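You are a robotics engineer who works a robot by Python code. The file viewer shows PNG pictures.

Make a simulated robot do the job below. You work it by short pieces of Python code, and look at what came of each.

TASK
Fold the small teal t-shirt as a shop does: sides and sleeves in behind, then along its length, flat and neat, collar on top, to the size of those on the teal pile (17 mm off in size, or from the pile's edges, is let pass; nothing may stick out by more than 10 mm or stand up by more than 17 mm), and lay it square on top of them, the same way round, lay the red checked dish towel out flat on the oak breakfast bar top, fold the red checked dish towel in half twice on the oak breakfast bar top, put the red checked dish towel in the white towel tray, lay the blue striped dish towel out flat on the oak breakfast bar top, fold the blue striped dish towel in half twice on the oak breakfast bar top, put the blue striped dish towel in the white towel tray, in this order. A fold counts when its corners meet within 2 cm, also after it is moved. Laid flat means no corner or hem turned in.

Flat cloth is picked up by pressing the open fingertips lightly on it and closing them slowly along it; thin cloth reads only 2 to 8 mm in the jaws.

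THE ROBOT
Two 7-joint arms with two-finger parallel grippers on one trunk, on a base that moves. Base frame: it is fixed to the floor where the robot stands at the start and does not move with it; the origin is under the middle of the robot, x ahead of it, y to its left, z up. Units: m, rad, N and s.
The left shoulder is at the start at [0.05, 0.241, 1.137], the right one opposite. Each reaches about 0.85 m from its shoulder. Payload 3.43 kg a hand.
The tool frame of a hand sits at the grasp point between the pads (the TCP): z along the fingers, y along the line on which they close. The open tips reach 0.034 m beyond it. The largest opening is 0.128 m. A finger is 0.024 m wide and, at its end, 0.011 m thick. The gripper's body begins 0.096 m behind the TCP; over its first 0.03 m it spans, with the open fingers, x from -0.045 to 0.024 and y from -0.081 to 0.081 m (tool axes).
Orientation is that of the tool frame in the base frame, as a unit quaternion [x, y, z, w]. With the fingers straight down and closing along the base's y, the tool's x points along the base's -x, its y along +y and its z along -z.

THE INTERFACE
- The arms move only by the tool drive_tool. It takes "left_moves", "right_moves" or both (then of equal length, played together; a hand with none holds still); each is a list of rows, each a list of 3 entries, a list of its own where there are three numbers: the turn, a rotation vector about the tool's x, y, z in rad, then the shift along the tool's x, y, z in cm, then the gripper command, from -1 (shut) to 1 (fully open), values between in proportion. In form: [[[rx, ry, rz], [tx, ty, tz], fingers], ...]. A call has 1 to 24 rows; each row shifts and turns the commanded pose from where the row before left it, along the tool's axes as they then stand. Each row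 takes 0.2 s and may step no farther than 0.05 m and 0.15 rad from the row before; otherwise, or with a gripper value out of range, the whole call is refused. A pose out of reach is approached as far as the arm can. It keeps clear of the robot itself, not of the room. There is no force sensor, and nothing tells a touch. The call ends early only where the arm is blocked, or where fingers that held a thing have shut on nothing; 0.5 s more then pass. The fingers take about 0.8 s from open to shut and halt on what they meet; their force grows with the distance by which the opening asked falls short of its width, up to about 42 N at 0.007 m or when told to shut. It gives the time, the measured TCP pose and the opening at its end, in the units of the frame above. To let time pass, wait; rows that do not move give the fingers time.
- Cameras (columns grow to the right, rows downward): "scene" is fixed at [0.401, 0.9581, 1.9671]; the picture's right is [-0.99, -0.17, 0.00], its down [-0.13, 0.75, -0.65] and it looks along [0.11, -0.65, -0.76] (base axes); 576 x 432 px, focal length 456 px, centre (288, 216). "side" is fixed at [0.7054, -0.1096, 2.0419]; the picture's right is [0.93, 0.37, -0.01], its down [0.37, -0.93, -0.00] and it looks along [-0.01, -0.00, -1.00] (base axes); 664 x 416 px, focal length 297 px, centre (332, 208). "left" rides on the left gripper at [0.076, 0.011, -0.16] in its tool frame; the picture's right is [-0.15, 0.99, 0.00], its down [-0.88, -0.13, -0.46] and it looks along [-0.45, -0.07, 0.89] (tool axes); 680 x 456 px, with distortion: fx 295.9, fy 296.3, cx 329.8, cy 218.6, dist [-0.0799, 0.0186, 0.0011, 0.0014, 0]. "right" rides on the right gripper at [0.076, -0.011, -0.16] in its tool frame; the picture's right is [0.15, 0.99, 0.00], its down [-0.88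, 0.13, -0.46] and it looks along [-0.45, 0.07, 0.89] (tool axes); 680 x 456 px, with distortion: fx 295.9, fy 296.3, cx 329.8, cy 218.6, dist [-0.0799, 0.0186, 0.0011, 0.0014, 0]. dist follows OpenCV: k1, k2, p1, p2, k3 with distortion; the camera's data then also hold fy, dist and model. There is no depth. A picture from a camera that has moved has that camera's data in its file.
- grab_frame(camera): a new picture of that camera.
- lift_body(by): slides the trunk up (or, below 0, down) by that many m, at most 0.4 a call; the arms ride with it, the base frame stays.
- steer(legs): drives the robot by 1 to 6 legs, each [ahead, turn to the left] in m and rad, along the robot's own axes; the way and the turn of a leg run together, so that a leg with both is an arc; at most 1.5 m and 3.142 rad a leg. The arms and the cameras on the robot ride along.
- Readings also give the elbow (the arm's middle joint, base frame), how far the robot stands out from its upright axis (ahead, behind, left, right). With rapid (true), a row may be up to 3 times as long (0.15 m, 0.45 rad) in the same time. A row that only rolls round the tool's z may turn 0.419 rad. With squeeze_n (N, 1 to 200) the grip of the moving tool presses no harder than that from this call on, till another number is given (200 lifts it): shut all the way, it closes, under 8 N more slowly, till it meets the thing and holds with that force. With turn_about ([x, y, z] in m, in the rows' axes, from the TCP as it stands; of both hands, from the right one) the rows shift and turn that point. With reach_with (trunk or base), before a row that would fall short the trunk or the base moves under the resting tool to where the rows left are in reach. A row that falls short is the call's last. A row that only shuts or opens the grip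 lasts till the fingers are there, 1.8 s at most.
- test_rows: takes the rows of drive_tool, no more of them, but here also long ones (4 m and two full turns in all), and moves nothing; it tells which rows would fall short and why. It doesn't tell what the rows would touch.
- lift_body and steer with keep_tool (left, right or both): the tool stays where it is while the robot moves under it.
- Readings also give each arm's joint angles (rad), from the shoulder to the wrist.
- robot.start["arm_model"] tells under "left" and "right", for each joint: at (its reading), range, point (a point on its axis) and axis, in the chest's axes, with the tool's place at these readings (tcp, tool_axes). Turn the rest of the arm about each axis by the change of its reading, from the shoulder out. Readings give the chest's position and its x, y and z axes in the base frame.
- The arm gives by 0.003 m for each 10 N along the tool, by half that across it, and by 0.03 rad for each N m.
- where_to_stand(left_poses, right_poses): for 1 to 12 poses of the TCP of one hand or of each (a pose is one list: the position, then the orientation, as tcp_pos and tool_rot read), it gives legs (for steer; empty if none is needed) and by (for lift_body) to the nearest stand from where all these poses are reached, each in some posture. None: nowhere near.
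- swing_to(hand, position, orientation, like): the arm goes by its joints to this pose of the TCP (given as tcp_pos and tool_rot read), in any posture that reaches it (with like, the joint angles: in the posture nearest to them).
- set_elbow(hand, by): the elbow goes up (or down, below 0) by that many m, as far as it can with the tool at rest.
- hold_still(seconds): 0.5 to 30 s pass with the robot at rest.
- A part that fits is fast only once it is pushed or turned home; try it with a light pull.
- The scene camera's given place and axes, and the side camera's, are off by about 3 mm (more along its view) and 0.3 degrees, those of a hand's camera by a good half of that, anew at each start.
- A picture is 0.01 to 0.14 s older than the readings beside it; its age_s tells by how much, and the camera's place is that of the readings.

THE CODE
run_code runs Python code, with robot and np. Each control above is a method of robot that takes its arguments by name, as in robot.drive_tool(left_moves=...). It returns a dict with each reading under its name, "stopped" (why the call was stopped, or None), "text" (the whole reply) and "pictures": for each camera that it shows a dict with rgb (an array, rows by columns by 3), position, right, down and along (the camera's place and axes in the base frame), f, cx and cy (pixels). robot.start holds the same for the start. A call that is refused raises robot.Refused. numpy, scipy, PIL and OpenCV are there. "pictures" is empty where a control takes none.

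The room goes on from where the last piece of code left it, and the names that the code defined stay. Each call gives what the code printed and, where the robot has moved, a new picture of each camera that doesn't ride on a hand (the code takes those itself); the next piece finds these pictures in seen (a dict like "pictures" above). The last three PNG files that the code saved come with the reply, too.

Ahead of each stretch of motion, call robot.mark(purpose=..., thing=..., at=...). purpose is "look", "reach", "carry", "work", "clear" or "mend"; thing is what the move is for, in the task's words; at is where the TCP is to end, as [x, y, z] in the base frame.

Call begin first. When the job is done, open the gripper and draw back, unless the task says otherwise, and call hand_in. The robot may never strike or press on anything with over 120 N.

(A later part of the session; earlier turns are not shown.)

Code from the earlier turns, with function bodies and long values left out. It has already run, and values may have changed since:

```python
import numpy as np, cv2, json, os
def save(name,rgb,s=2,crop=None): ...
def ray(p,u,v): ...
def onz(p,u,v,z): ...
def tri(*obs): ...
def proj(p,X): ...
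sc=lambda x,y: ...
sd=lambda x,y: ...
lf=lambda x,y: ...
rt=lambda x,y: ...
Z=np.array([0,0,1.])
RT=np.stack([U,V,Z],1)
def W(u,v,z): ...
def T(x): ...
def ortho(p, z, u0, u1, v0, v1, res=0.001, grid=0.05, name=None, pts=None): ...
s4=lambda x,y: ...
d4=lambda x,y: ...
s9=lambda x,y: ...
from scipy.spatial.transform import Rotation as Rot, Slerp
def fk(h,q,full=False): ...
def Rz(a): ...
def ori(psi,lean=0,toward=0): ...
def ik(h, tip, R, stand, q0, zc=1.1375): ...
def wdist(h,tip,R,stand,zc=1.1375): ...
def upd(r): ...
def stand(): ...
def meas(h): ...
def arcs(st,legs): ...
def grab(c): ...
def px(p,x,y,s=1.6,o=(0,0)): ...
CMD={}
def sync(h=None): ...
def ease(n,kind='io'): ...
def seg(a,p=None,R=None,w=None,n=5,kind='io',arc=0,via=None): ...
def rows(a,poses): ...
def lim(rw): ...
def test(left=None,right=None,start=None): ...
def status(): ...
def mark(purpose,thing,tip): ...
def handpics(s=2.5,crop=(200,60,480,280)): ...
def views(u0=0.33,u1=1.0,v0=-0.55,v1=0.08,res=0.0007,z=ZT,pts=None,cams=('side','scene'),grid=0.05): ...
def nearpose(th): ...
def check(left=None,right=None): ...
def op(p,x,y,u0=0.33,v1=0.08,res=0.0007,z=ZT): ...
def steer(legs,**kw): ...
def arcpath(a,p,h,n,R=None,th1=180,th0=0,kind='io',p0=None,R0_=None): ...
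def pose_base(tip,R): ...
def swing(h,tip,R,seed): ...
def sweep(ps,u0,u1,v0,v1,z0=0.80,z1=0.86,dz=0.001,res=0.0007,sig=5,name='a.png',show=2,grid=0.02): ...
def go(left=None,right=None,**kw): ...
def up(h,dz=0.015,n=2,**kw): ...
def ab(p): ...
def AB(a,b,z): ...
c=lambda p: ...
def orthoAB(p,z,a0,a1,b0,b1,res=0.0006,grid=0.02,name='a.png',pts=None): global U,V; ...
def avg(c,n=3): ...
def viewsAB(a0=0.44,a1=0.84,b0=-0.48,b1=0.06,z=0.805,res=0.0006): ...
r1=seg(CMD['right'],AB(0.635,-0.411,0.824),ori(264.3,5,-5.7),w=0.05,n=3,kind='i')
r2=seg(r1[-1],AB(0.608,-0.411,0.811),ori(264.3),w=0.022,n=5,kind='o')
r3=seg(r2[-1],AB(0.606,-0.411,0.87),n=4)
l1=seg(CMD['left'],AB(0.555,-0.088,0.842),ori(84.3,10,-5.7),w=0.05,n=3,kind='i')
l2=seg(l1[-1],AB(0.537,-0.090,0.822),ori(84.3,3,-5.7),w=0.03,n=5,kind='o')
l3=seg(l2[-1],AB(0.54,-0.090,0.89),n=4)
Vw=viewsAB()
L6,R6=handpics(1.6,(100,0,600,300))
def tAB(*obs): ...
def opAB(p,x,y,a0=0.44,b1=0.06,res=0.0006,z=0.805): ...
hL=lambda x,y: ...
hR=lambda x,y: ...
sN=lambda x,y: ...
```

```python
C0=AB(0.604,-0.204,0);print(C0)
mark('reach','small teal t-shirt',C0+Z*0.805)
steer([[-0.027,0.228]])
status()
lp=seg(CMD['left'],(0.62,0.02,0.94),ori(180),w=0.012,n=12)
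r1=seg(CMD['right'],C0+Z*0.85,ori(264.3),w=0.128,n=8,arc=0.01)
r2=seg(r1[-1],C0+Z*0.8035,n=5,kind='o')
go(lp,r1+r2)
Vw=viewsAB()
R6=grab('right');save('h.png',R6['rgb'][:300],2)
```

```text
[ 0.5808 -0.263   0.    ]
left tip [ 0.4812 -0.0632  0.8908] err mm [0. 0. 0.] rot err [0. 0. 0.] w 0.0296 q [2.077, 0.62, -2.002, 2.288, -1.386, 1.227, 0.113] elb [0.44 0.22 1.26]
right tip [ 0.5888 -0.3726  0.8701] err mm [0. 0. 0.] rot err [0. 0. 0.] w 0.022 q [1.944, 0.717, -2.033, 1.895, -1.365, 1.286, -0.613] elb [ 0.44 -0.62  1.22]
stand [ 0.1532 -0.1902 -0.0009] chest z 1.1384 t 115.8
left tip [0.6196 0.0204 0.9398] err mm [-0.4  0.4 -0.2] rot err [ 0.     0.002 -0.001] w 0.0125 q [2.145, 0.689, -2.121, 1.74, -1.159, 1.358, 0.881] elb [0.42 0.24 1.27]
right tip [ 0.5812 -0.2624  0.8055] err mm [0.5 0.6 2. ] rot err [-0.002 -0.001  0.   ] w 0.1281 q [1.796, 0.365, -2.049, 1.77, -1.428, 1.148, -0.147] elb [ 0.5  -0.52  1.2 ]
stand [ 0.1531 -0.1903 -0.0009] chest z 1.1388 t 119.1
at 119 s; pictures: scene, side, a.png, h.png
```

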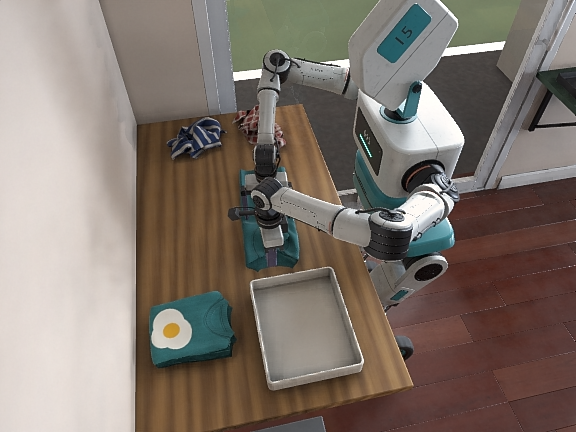

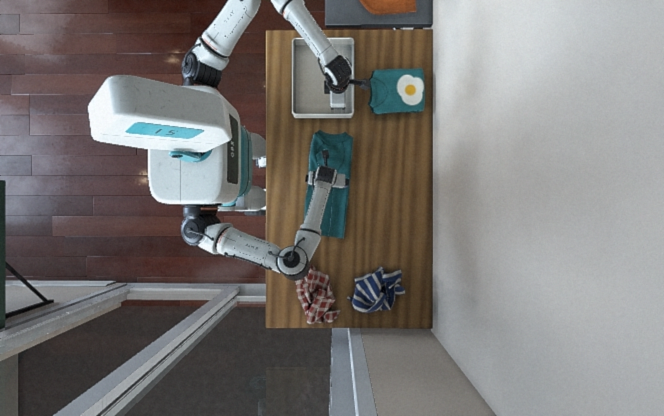

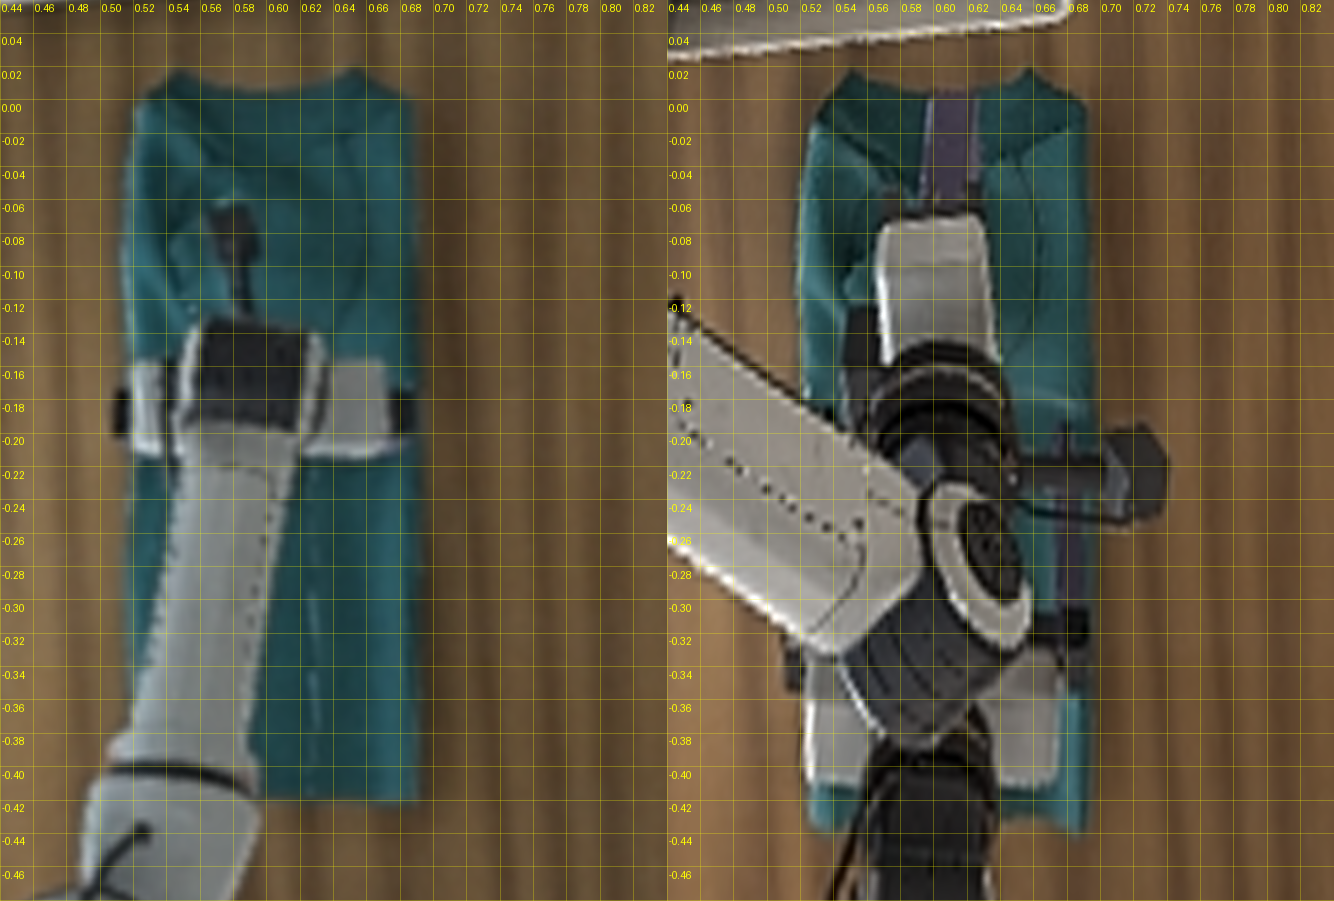

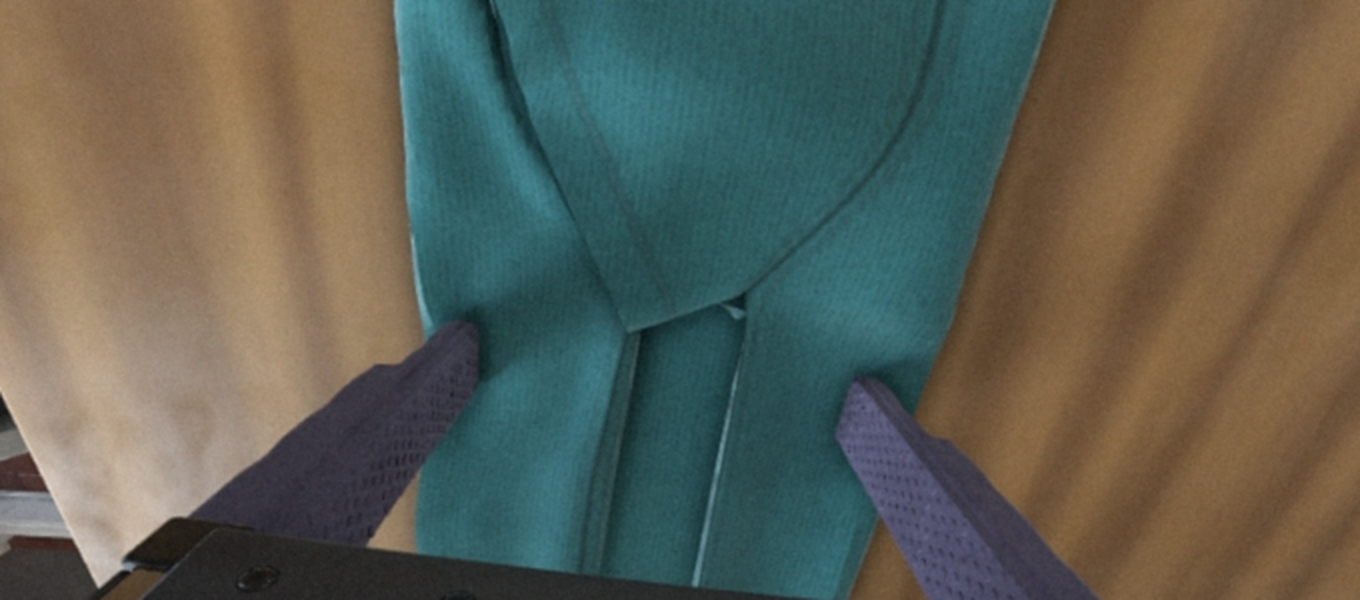

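```python
C1=np.array([0.558,-0.19,0.8042])
mark('work','small teal t-shirt',C1)
def rotp(s): return (C0+(C1-C0)*s**1.6*np.array([1,1,0])+Z*0.8042,ori(264.3-84.3*s),0.128)
go(right=[rotp(s) for s in ease(8,'i')*0.35])
p=avg('side');ortho(p,0.81,0.3,0.85,-0.55,0.05,0.0008,name='a.png');
R6=grab('right');save('h.png',R6['rgb'][:300],1.5)
```

```text
left tip [0.6194 0.0202 0.9397] err mm [-0.6  0.2 -0.3] rot err [ 0.     0.002 -0.005] w 0.0125 q [2.145, 0.689, -2.121, 1.742, -1.161, 1.356, 0.88] elb [0.42 0.24 1.27]
right tip [ 0.5769 -0.2493  0.8052] err mm [0.4 0.  1. ] rot err [-0.    -0.006  0.001] w 0.1281 q [1.81, 0.321, -2.063, 1.768, -1.415, 1.126, 0.4] elb [ 0.5  -0.51  1.2 ]
stand [ 0.1531 -0.1903 -0.0009] chest z 1.1392 t 121.1
at 121 s; pictures: scene, side, a.png, h.png
```

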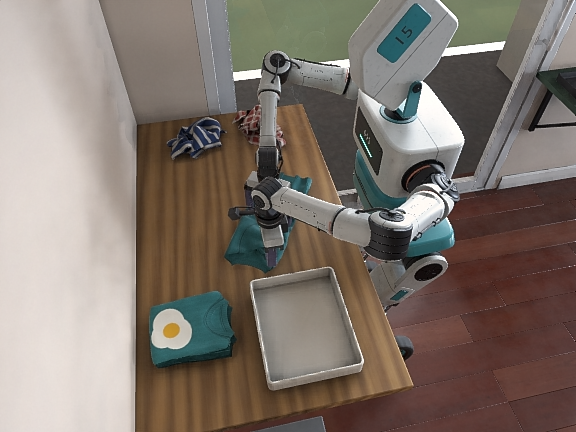

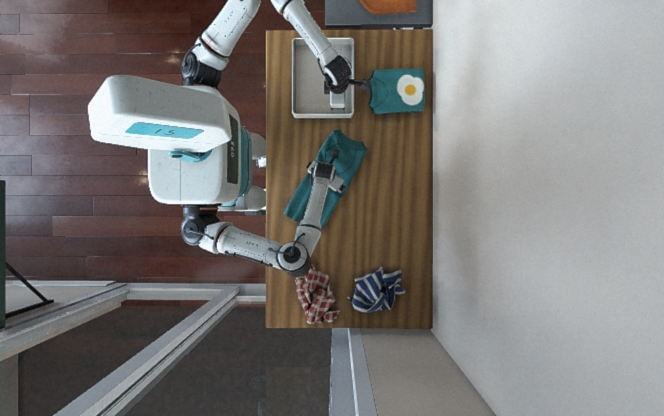

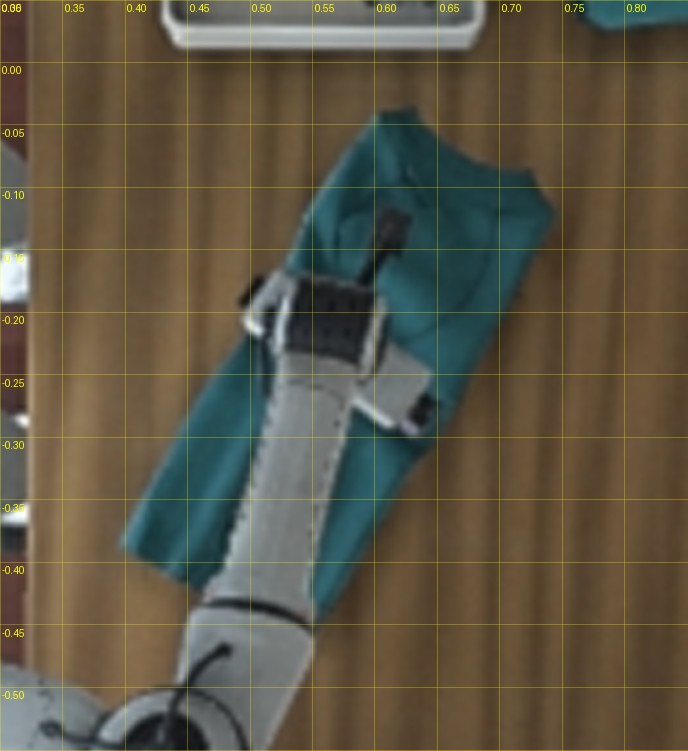

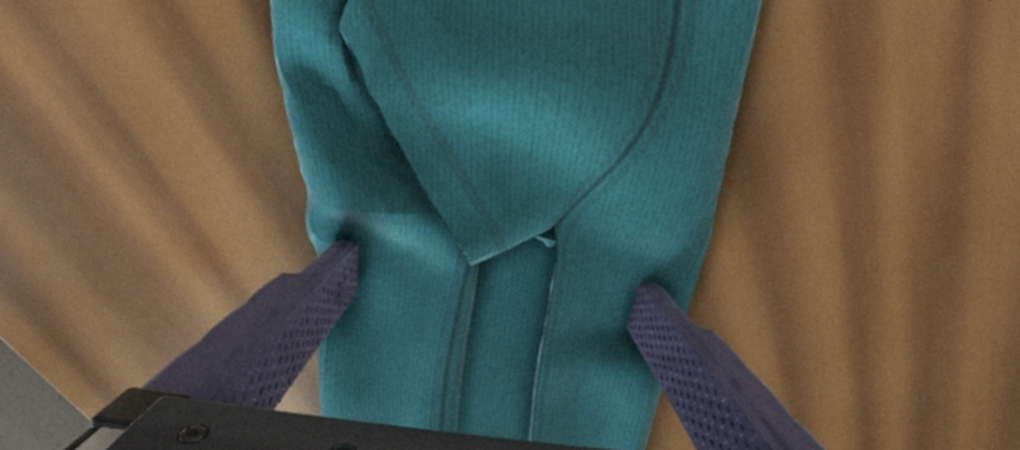

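```python
rp=[rotp(s) for s in 0.35+ease(14,'o')*0.65]
rp+=seg(rp[-1],R=ori(174),n=2,kind='o')
rp+=seg(rp[-1],R=ori(180),n=2)
lp=seg(CMD['left'],(0.62,0.02,0.92),ori(270),w=0.012,n=18)
go(lp,rp)
p=avg('side');ortho(p,0.81,0.3,0.85,-0.4,0.0,0.0006,0.02,name='a.png');
p2=avg('scene');ortho(p2,0.81,0.3,0.85,-0.4,0.0,0.0006,0.02,name='b.png');
L6,R6=handpics(1.2,(0,0,680,300))
```

```text
left tip [0.6192 0.0198 0.9197] err mm [-0.8 -0.2 -0.3] rot err [-0.002 -0.001  0.004] w 0.0125 q [2.157, 0.67, -2.199, 1.759, -1.155, 1.274, 2.454] elb [0.42 0.23 1.27]
right tip [ 0.5585 -0.19    0.8053] err mm [ 0.5 -0.   1.1] rot err [-0.002 -0.002 -0.007] w 0.1281 q [1.836, 0.131, -2.073, 1.698, -1.342, 1.089, 1.452] elb [ 0.51 -0.45  1.21]
stand [ 0.1531 -0.1903 -0.0009] chest z 1.1388 t 125.2
at 125 s; pictures: scene, side, a.png, b.png, h.png
```

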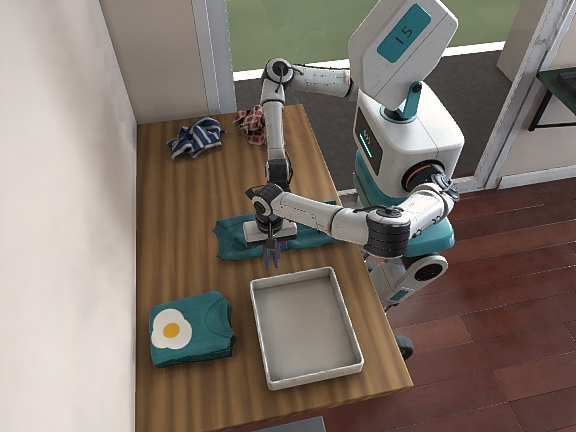

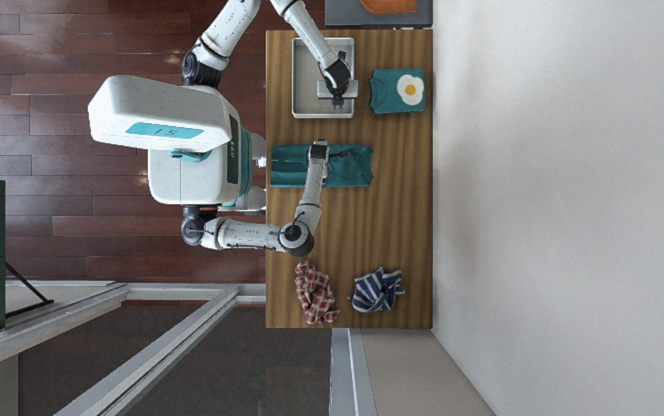

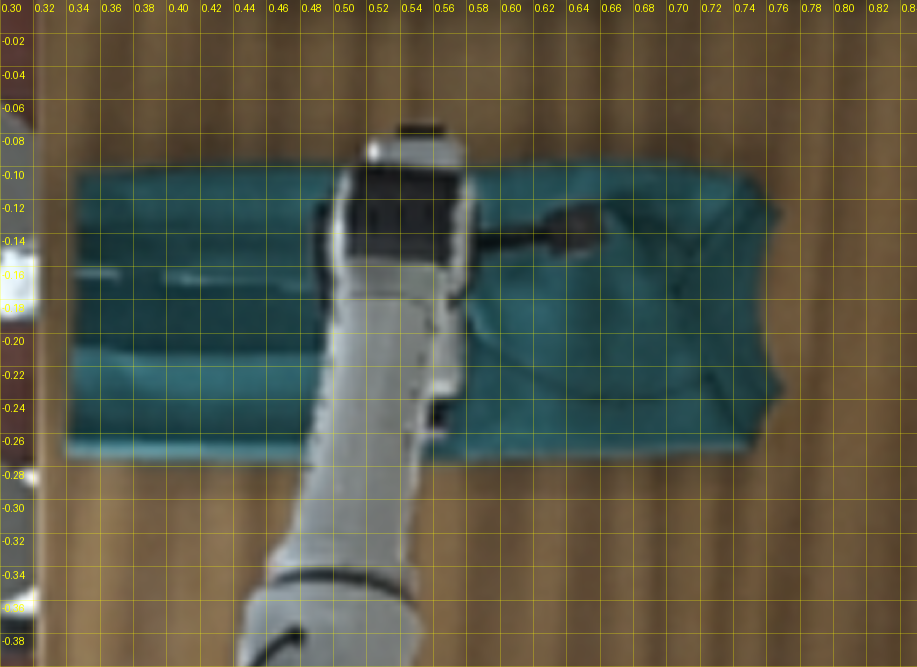

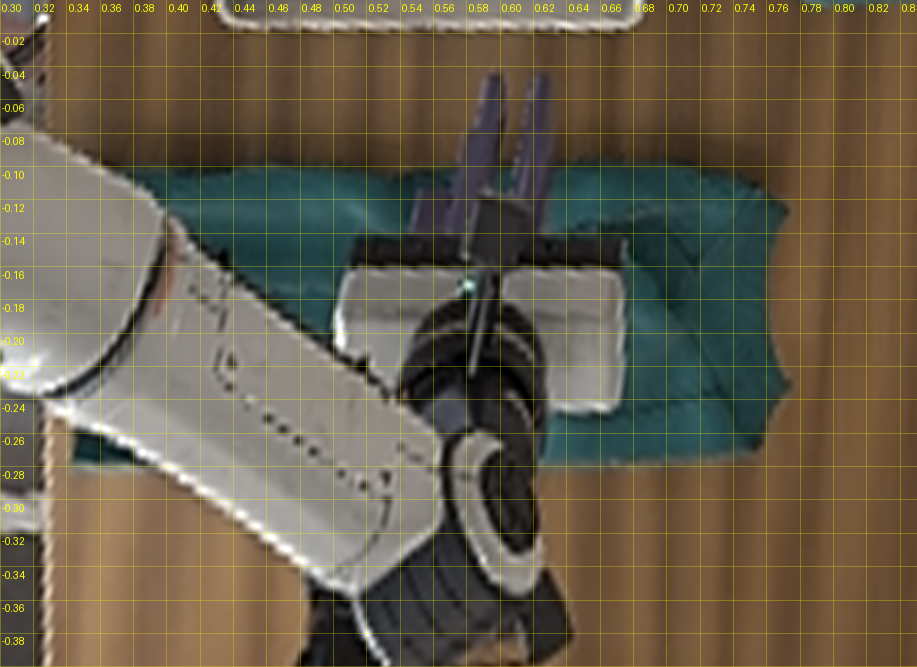

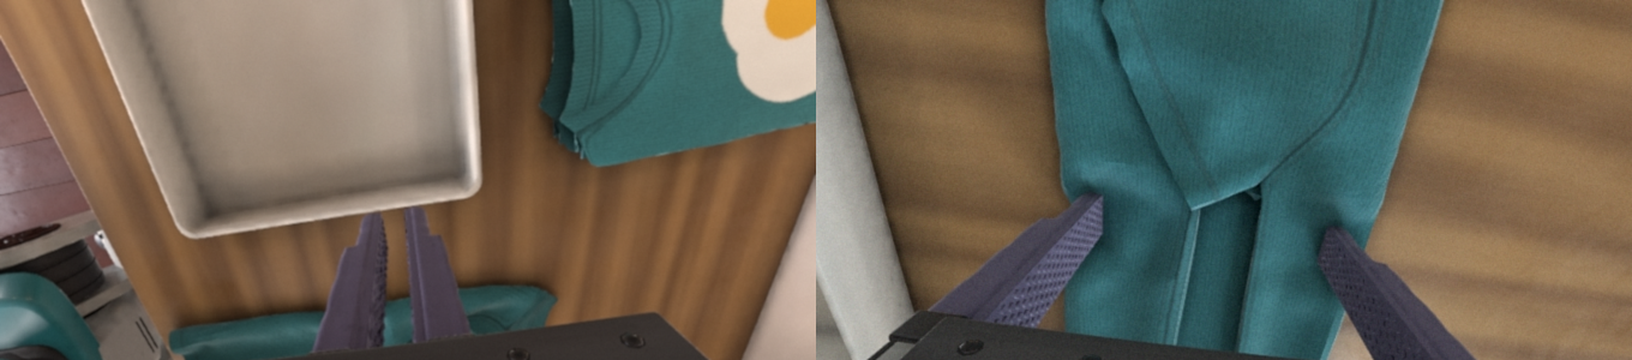

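```python
mark('work','small teal t-shirt',(0.425,-0.268,0.807))
r0=up('right',0.04,3)
r1=seg(r0[-1],(0.425,-0.268,0.85),ori(90),w=0.012,n=12,kind='l',arc=0.01)
l1=seg(CMD['left'],(0.425,-0.110,0.85),ori(270),w=0.012,n=9)
l1=[CMD['left']]*6+l1
def iron(a,z=0.8068,w=0.128):
    s1=seg(a,a[0]*[1,1,0]+Z*z,n=4,kind='o')
    s2=seg(s1[-1],w=w,n=6,kind='l')+[(s1[-1][0],s1[-1][1],w)]
    return s1+s2
go(l1,r0+r1)
La,Ra=grab('left'),grab('right')
go(iron(CMD['left']),iron(CMD['right']))
Lb,Rb=grab('left'),grab('right')
go(up('left',0.045,4),up('right',0.045,4),quiet=True)
Lc,Rc=grab('left'),grab('right')
c=lambda p:p['rgb'][60:290,120:560]
save('h.png',np.vstack([np.hstack([c(a),c(b)]) for a,b in((La,Ra),(Lb,Rb),(Lc,Rc))]),1.7)
```

```text
left tip [ 0.4247 -0.1104  0.8499] err mm [-0.3 -0.4 -0.1] rot err [-0.001 -0.003 -0.   ] w 0.0125 q [2.546, -0.044, -2.454, 2.342, -0.881, 0.442, 3.014] elb [0.39 0.03 1.39]
right tip [ 0.4256 -0.2682  0.8502] err mm [ 0.6 -0.2  0.2] rot err [ 0.002  0.001 -0.003] w 0.0122 q [2.543, -0.035, -2.459, 2.34, -0.873, 0.447, 3.004] elb [ 0.39 -0.41  1.38]
stand [ 0.1531 -0.1903 -0.0009] chest z 1.1383 t 128.7
left tip [ 0.4241 -0.1107  0.8077] err mm [-0.9 -0.7  0.9] rot err [-0.003  0.001  0.001] w 0.1281 q [2.487, -0.227, -2.56, 2.321, -0.878, 0.239, 3.028] elb [ 0.4  -0.03  1.37]
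right tip [ 0.4254 -0.2671  0.8082] err mm [0.4 0.9 1.4] rot err [ 0.001  0.003 -0.   ] w 0.1279 q [2.48, -0.213, -2.559, 2.314, -0.883, 0.258, 3.026] elb [ 0.4  -0.35  1.36]
stand [ 0.1531 -0.1903 -0.0009] chest z 1.1383 t 146.6
at 148 s; pictures: scene, side, h.png
```

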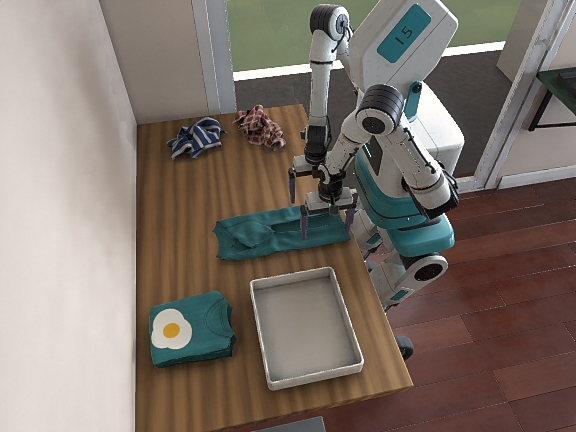

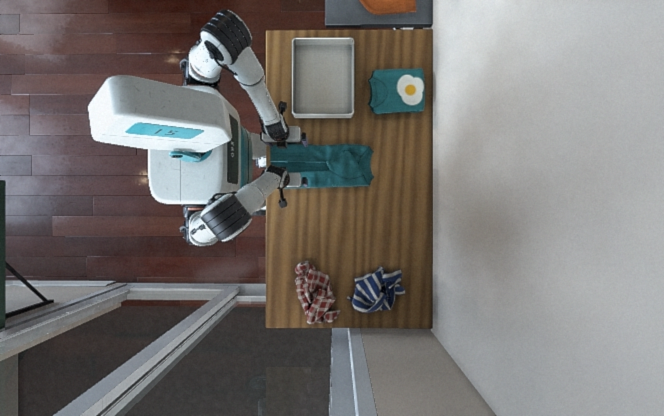

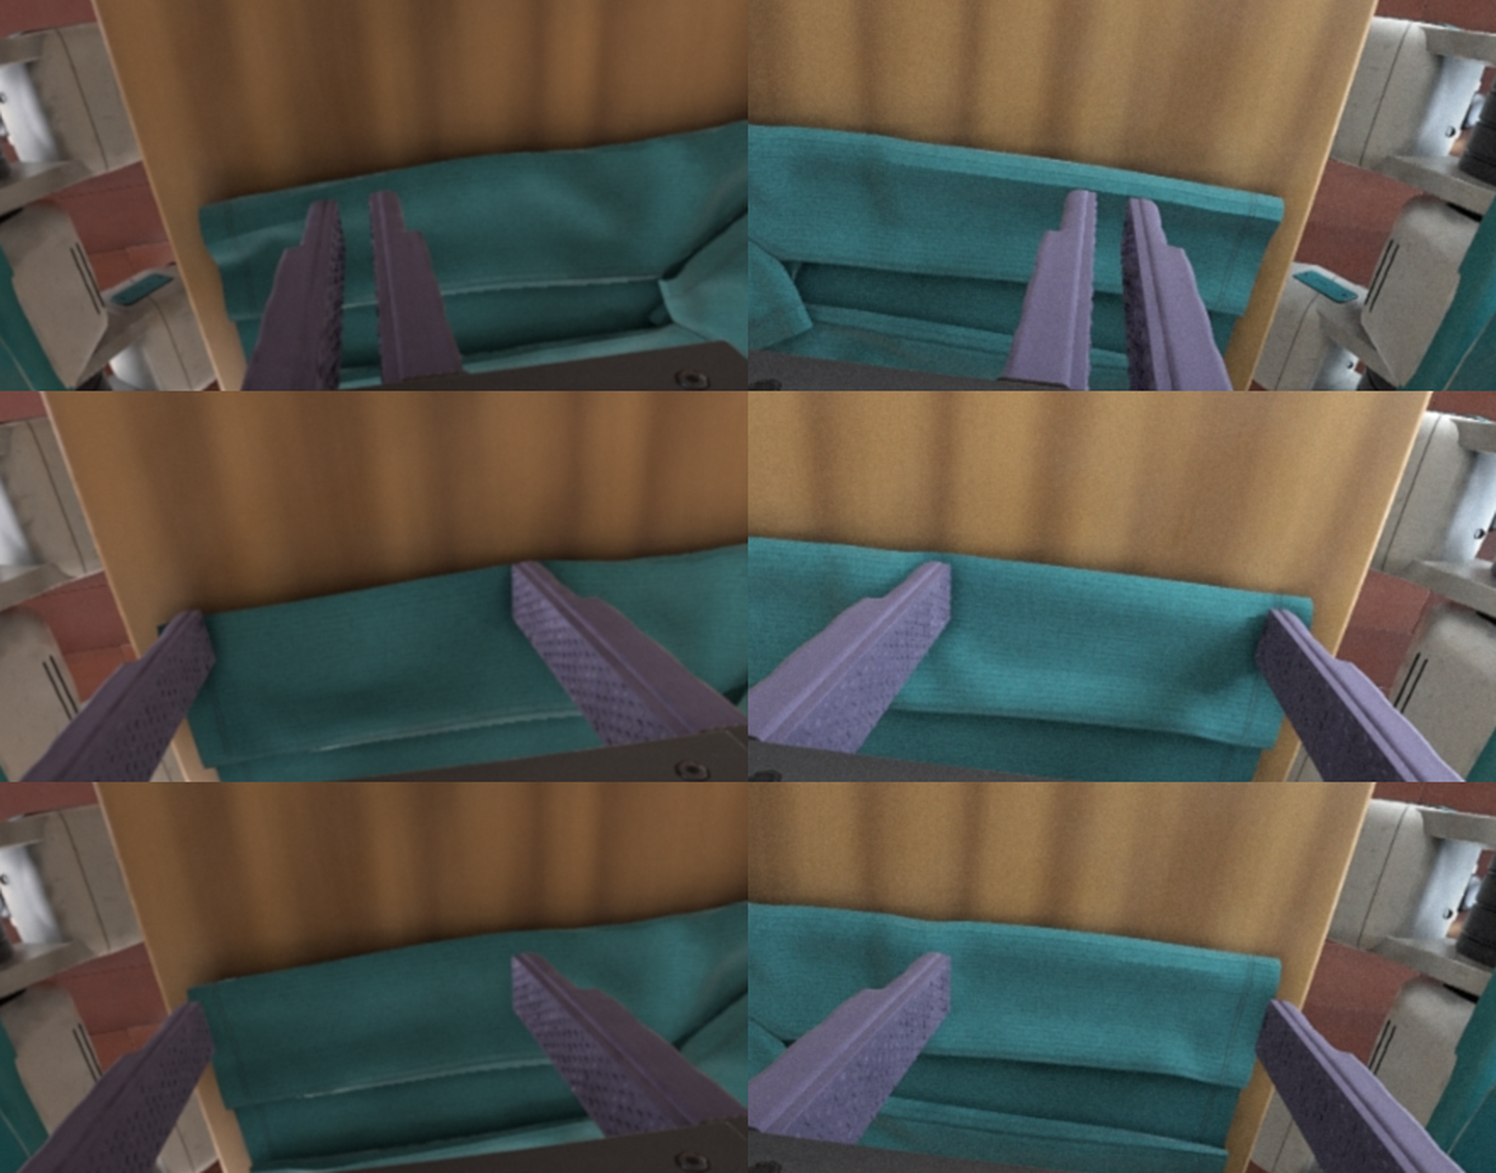

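```python
status()
p=avg('side');ortho(p,0.81,0.3,0.85,-0.34,-0.04,0.0006,0.02,name='a.png');
p2=avg('scene');save('b.png',p2['rgb'],8,(205,190,365,275))
save('c.png',np.vstack([Lc['rgb'][130:300,150:660],Rc['rgb'][130:300,20:530]]),2.8)
```

```text
left tip [ 0.4243 -0.1096  0.8518] err mm [-0.7  0.4  0. ] rot err [-0.003  0.001 -0.   ] w 0.1281 q [2.606, -0.101, -2.491, 2.346, -0.689, 0.384, 2.84] elb [0.37 0.01 1.39]
right tip [ 0.4254 -0.2678  0.8523] err mm [0.4 0.2 0.5] rot err [-0.001  0.002 -0.   ] w 0.1281 q [2.604, -0.101, -2.492, 2.339, -0.679, 0.391, 2.831] elb [ 0.37 -0.39  1.39]
stand [ 0.1531 -0.1903 -0.0009] chest z 1.138 t 147.9
at 148 s; pictures: a.png, b.png, c.png
```

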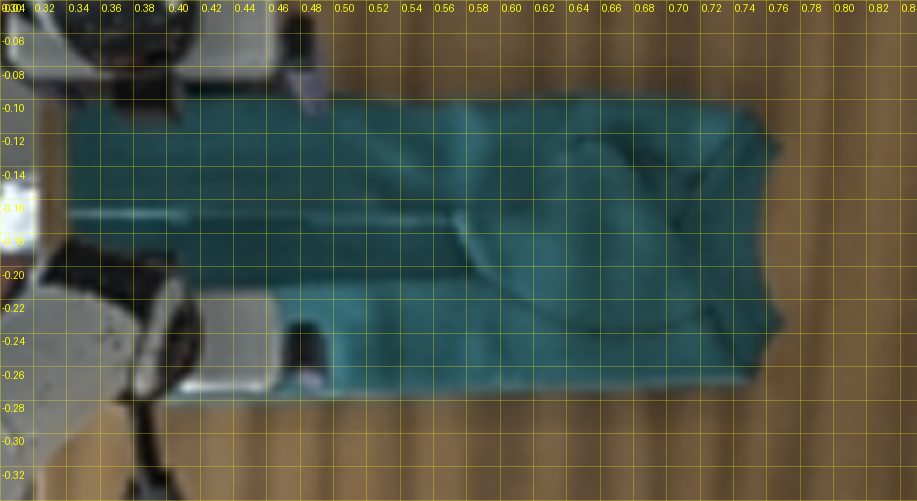

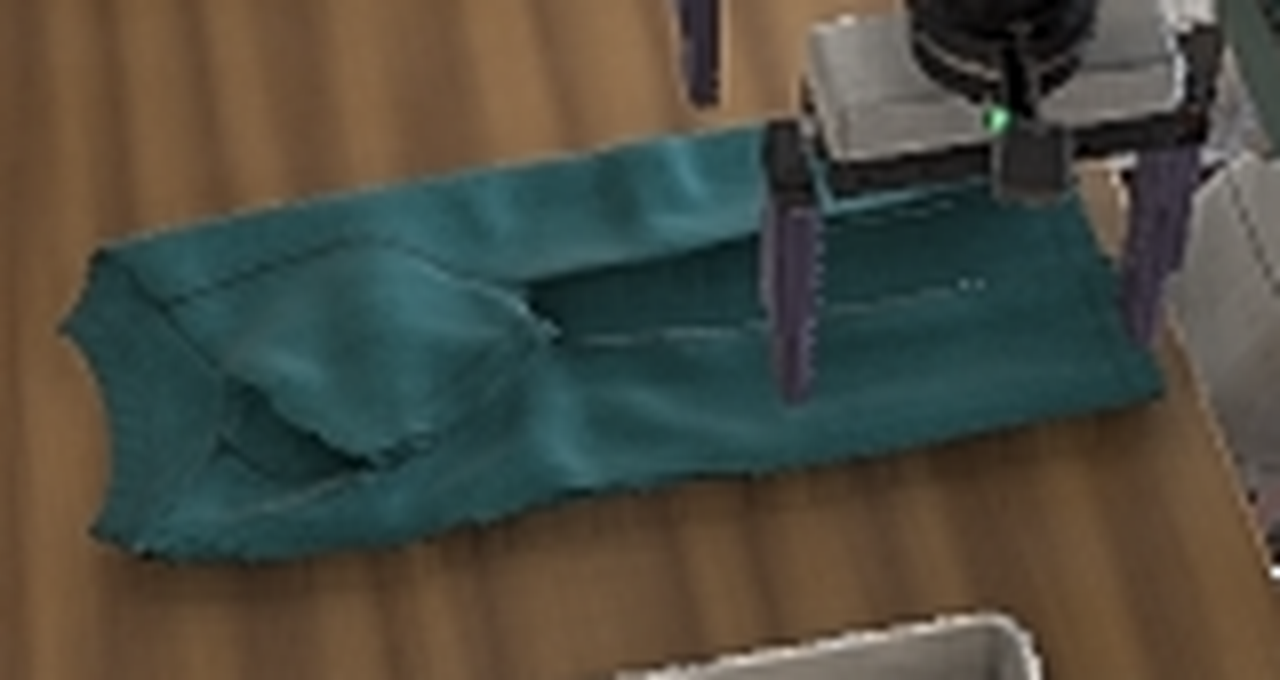

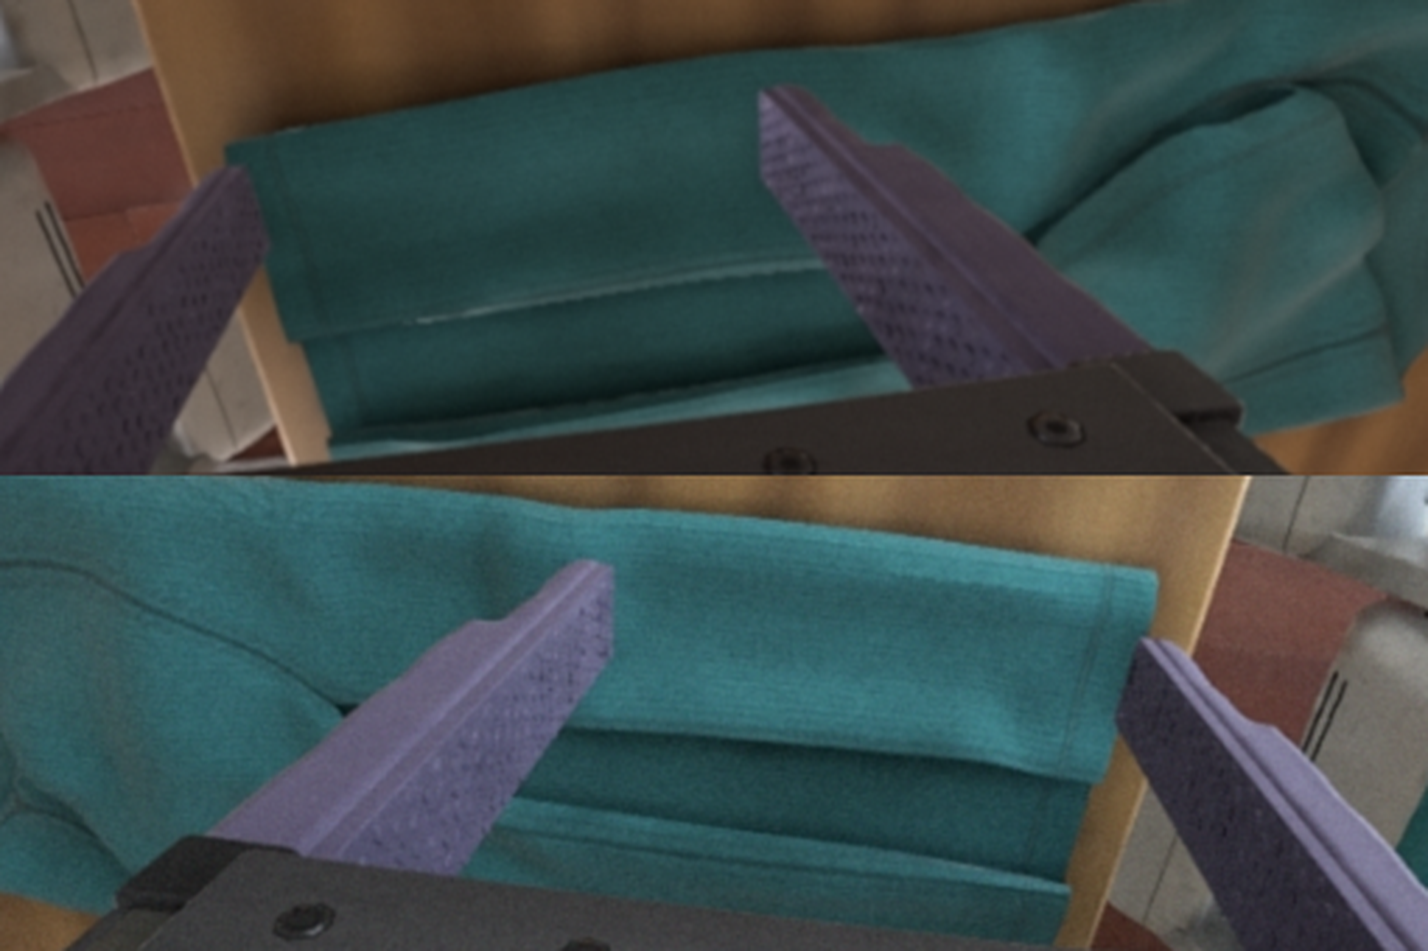

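```python
mark('work','small teal t-shirt',(0.62,-0.264,0.807))
l1=seg(CMD['left'],(0.615,-0.110,0.845),ori(270),w=0.012,n=8,arc=0.008)
r1=seg(CMD['right'],(0.615,-0.264,0.845),ori(90),w=0.012,n=8,arc=0.008)
go(l1+iron(l1[-1],0.8075),r1+iron(r1[-1],0.8075))
mark('reach','small teal t-shirt',(0.735,-0.255,0.805))
l0=up('left',0.035,3);r0=up('right',0.035,3)
l1=seg(l0[-1],(0.735,-0.118,0.845),ori(270,8,-90),w=0.036,n=7,arc=0.005)
r1=seg(r0[-1],(0.735,-0.256,0.845),ori(90,8,90),w=0.036,n=7,arc=0.005)
go(l0+l1,r0+r1)
L7,R7=grab('left'),grab('right')
ortho(L7,0.807,0.56,0.80,-0.24,-0.06,0.0003,0.02,name='a.png');
ortho(R7,0.807,0.56,0.80,-0.31,-0.13,0.0003,0.02,name='b.png');
p=avg('side');ortho(p,0.81,0.3,0.85,-0.34,-0.04,0.0006,0.02,name='c.png');
```

```text
left tip [ 0.6144 -0.1103  0.8075] err mm [-0.6 -0.3  0. ] rot err [-0.002 -0.001 -0.   ] w 0.1281 q [2.051, 0.141, -2.435, 1.641, -0.988, 0.845, 2.621] elb [0.48 0.08 1.27]
right tip [ 0.6152 -0.2639  0.8076] err mm [0.2 0.1 0.1] rot err [-0.002 -0.001  0.004] w 0.1279 q [2.051, 0.131, -2.433, 1.632, -0.984, 0.85, 2.625] elb [ 0.49 -0.46  1.27]
stand [ 0.1531 -0.1903 -0.0009] chest z 1.1386 t 167.3
left tip [ 0.7339 -0.1186  0.8439] err mm [-1.1 -0.6 -1.1] rot err [-0.    -0.    -0.002] w 0.0359 q [1.813, 0.182, -2.171, 1.054, -0.946, 1.147, 2.234] elb [0.51 0.09 1.2 ]
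right tip [ 0.7348 -0.2559  0.8443] err mm [-0.2  0.1 -0.7] rot err [-0.004  0.003 -0.001] w 0.0363 q [1.813, 0.169, -2.175, 1.038, -0.939, 1.154, 2.236] elb [ 0.51 -0.47  1.2 ]
stand [ 0.153  -0.1902 -0.0009] chest z 1.1378 t 169.9
at 170 s; pictures: scene, side, a.png, b.png, c.png
```

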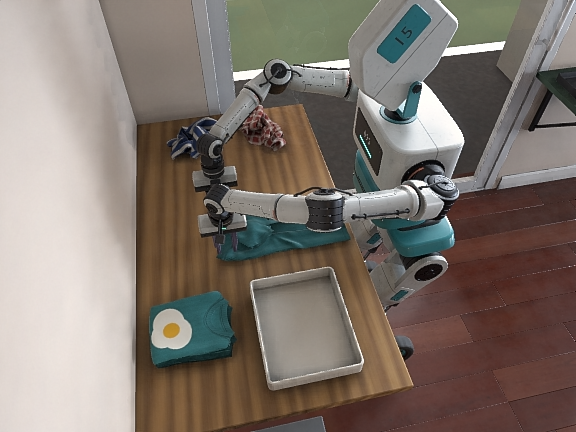

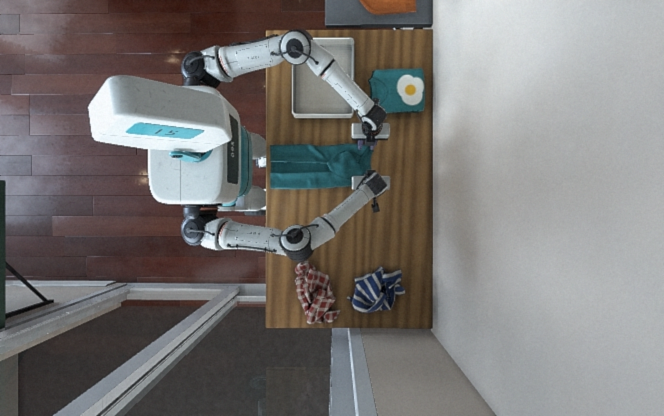

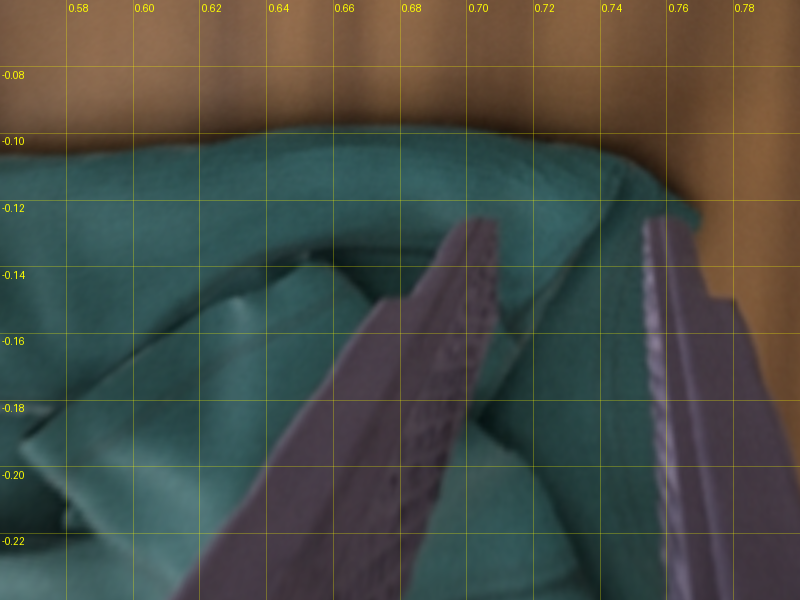

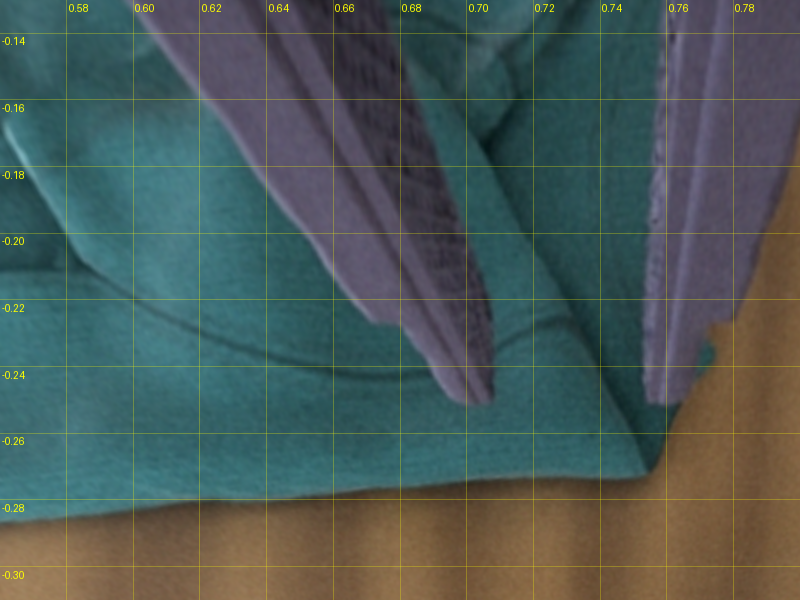

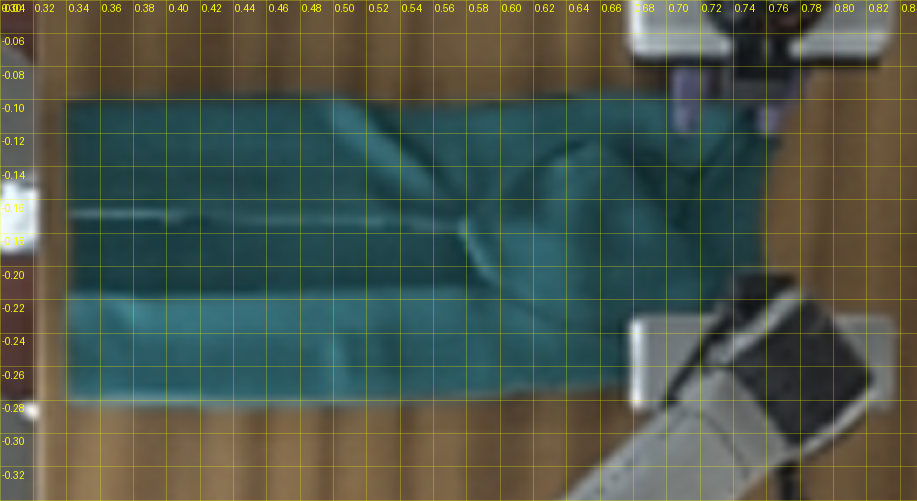

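```python
pl=np.array([0.727,-0.117,0.8042]);pr=np.array([0.732,-0.261,0.8042])
l1=seg(CMD['left'],pl,w=0.031,n=5,kind='o');r1=seg(CMD['right'],pr,w=0.031,n=5,kind='o')
go(l1+[l1[-1]],r1+[r1[-1]])
La,Ra=grab('left'),grab('right')
l2=seg(CMD['left'],pl-[0.012,0,0],w=0,n=8,kind='l');l2+=[l2[-1]]
r2=seg(CMD['right'],pr-[0.012,0,0],w=0,n=8,kind='l');r2+=[r2[-1]]
go(l2,r2)
L6,R6=grab('left'),grab('right')
c=lambda p:p['rgb'][110:290,200:480]
save('h.png',np.vstack([np.hstack([c(La),c(Ra)]),np.hstack([c(L6),c(R6)])]),2.6)
```

```text
left tip [ 0.7266 -0.1174  0.8048] err mm [-0.4 -0.4  0.6] rot err [-0.002 -0.001 -0.   ] w 0.03 q [1.756, 0.187, -2.197, 1.082, -0.981, 1.068, 2.253] elb [0.51 0.09 1.18]
right tip [ 0.7318 -0.261   0.8056] err mm [-0.2 -0.   1.4] rot err [ 0.003 -0.    -0.002] w 0.0302 q [1.749, 0.18, -2.196, 1.051, -0.969, 1.08, 2.234] elb [ 0.51 -0.47  1.18]
stand [ 0.1531 -0.1903 -0.0009] chest z 1.138 t 171.3
left tip [ 0.7143 -0.1176  0.8047] err mm [-0.7 -0.6  0.5] rot err [-0.003  0.    -0.002] w 0.0032 q [1.78, 0.211, -2.208, 1.162, -0.993, 1.04, 2.295] elb [0.51 0.1  1.19]
right tip [ 0.7208 -0.2606  0.806 ] err mm [0.8 0.4 1.8] rot err [ 0.004 -0.002  0.001] w 0.0063 q [1.773, 0.204, -2.206, 1.129, -0.981, 1.051, 2.272] elb [ 0.51 -0.48  1.19]
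stand [ 0.1531 -0.1903 -0.0009] chest z 1.1379 t 173.2
at 173 s; pictures: scene, side, h.png
```

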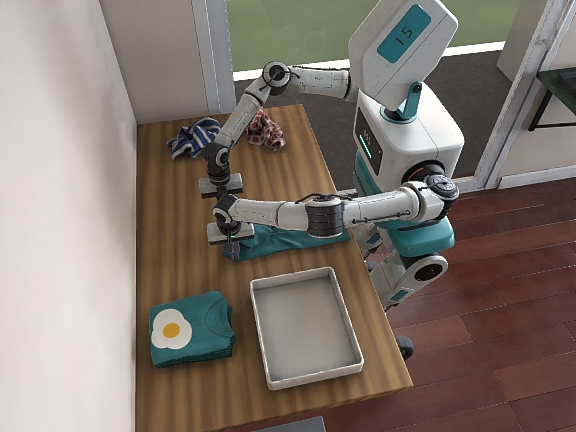

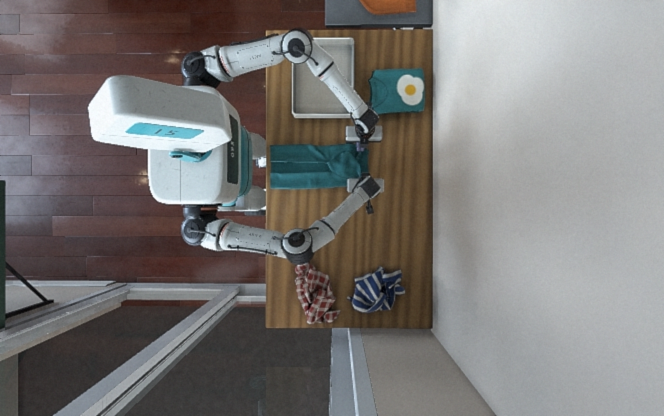

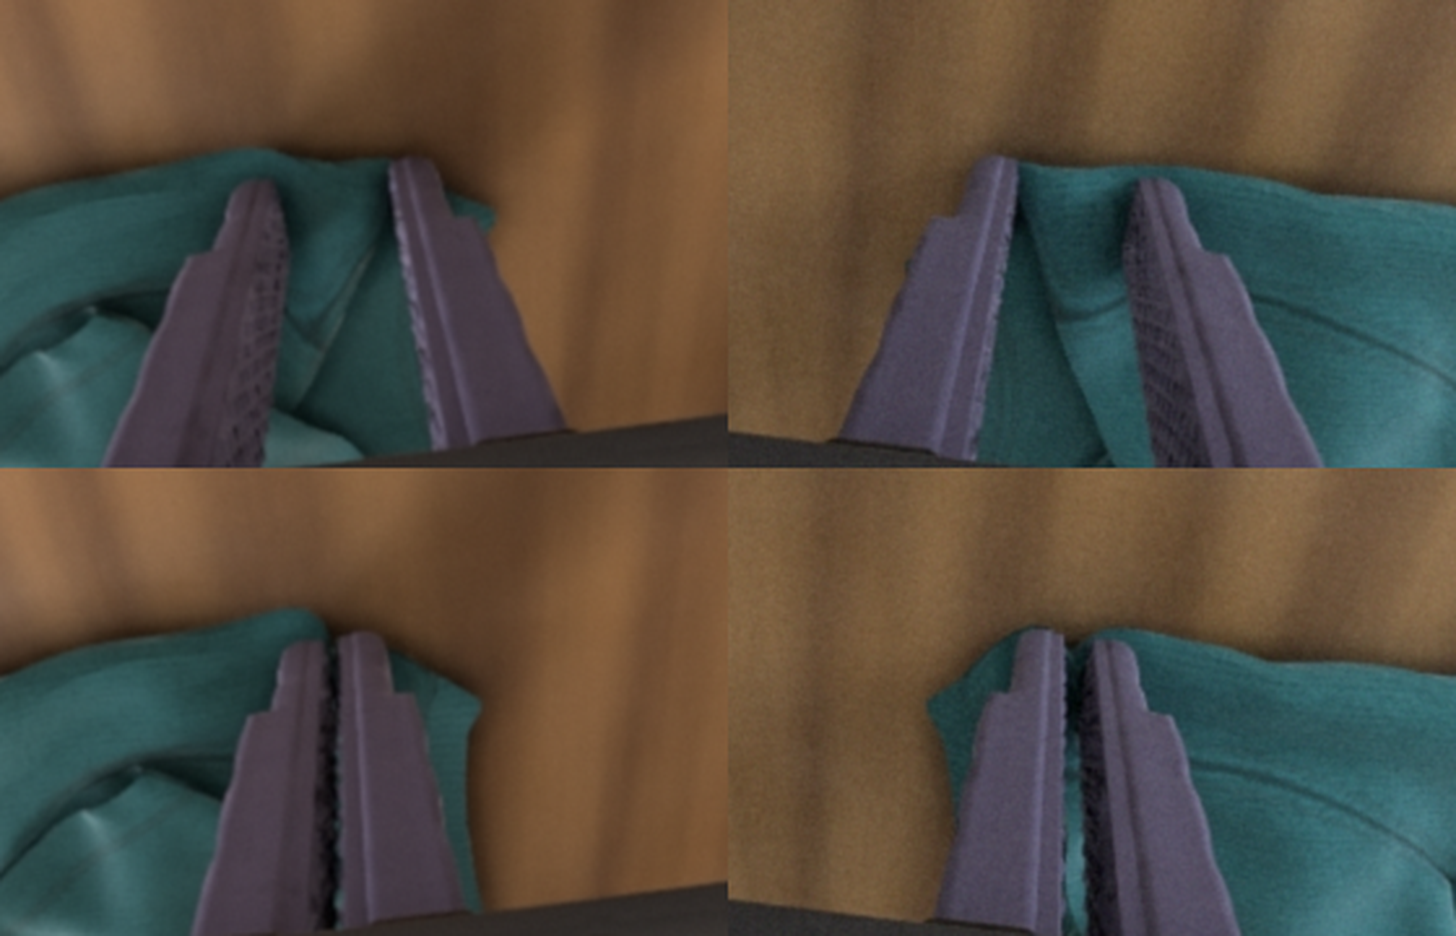

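```python
mark('work','small teal t-shirt',(0.385,-0.262,0.835))
def both(du,z,lean=0,dv=0,n=6,kind='io',arc=0,side=8):
    out=[]
    for h,s,psi in (('left',1,270),('right',-1,90)):
        R=Rot.from_rotvec([0,-np.radians(lean),0]).as_matrix()@ori(psi,side,-90*s)
        p=CMD[h][0]+[du,dv,0];p[2]=z
        out.append(seg(CMD[h],p,R,n=n,kind=kind,arc=arc))
    return out
go(*both(-0.055,0.875,10,n=8,arc=0.012))
p=avg('scene');save('b.png',p['rgb'],8,(205,170,365,275))
L6,R6=handpics(1.6,(120,60,580,300))
p=avg('side');ortho(p,0.81,0.3,0.85,-0.34,-0.04,0.0006,0.02,name='c.png');
```

```text
left tip [ 0.6592 -0.1175  0.8745] err mm [-0.8 -0.5 -0.5] rot err [-0.003  0.001  0.003] w 0.0032 q [2.108, 0.34, -2.285, 1.712, -1.173, 0.843, 2.67] elb [0.47 0.14 1.28]
right tip [ 0.6653 -0.2618  0.8751] err mm [ 0.3 -0.8  0.1] rot err [ 0.003 -0.001  0.   ] w 0.0034 q [2.103, 0.342, -2.288, 1.691, -1.162, 0.845, 2.648] elb [ 0.47 -0.52  1.28]
stand [ 0.1531 -0.1903 -0.0009] chest z 1.1378 t 175.2
at 175 s; pictures: scene, side, b.png, h.png, c.png
```

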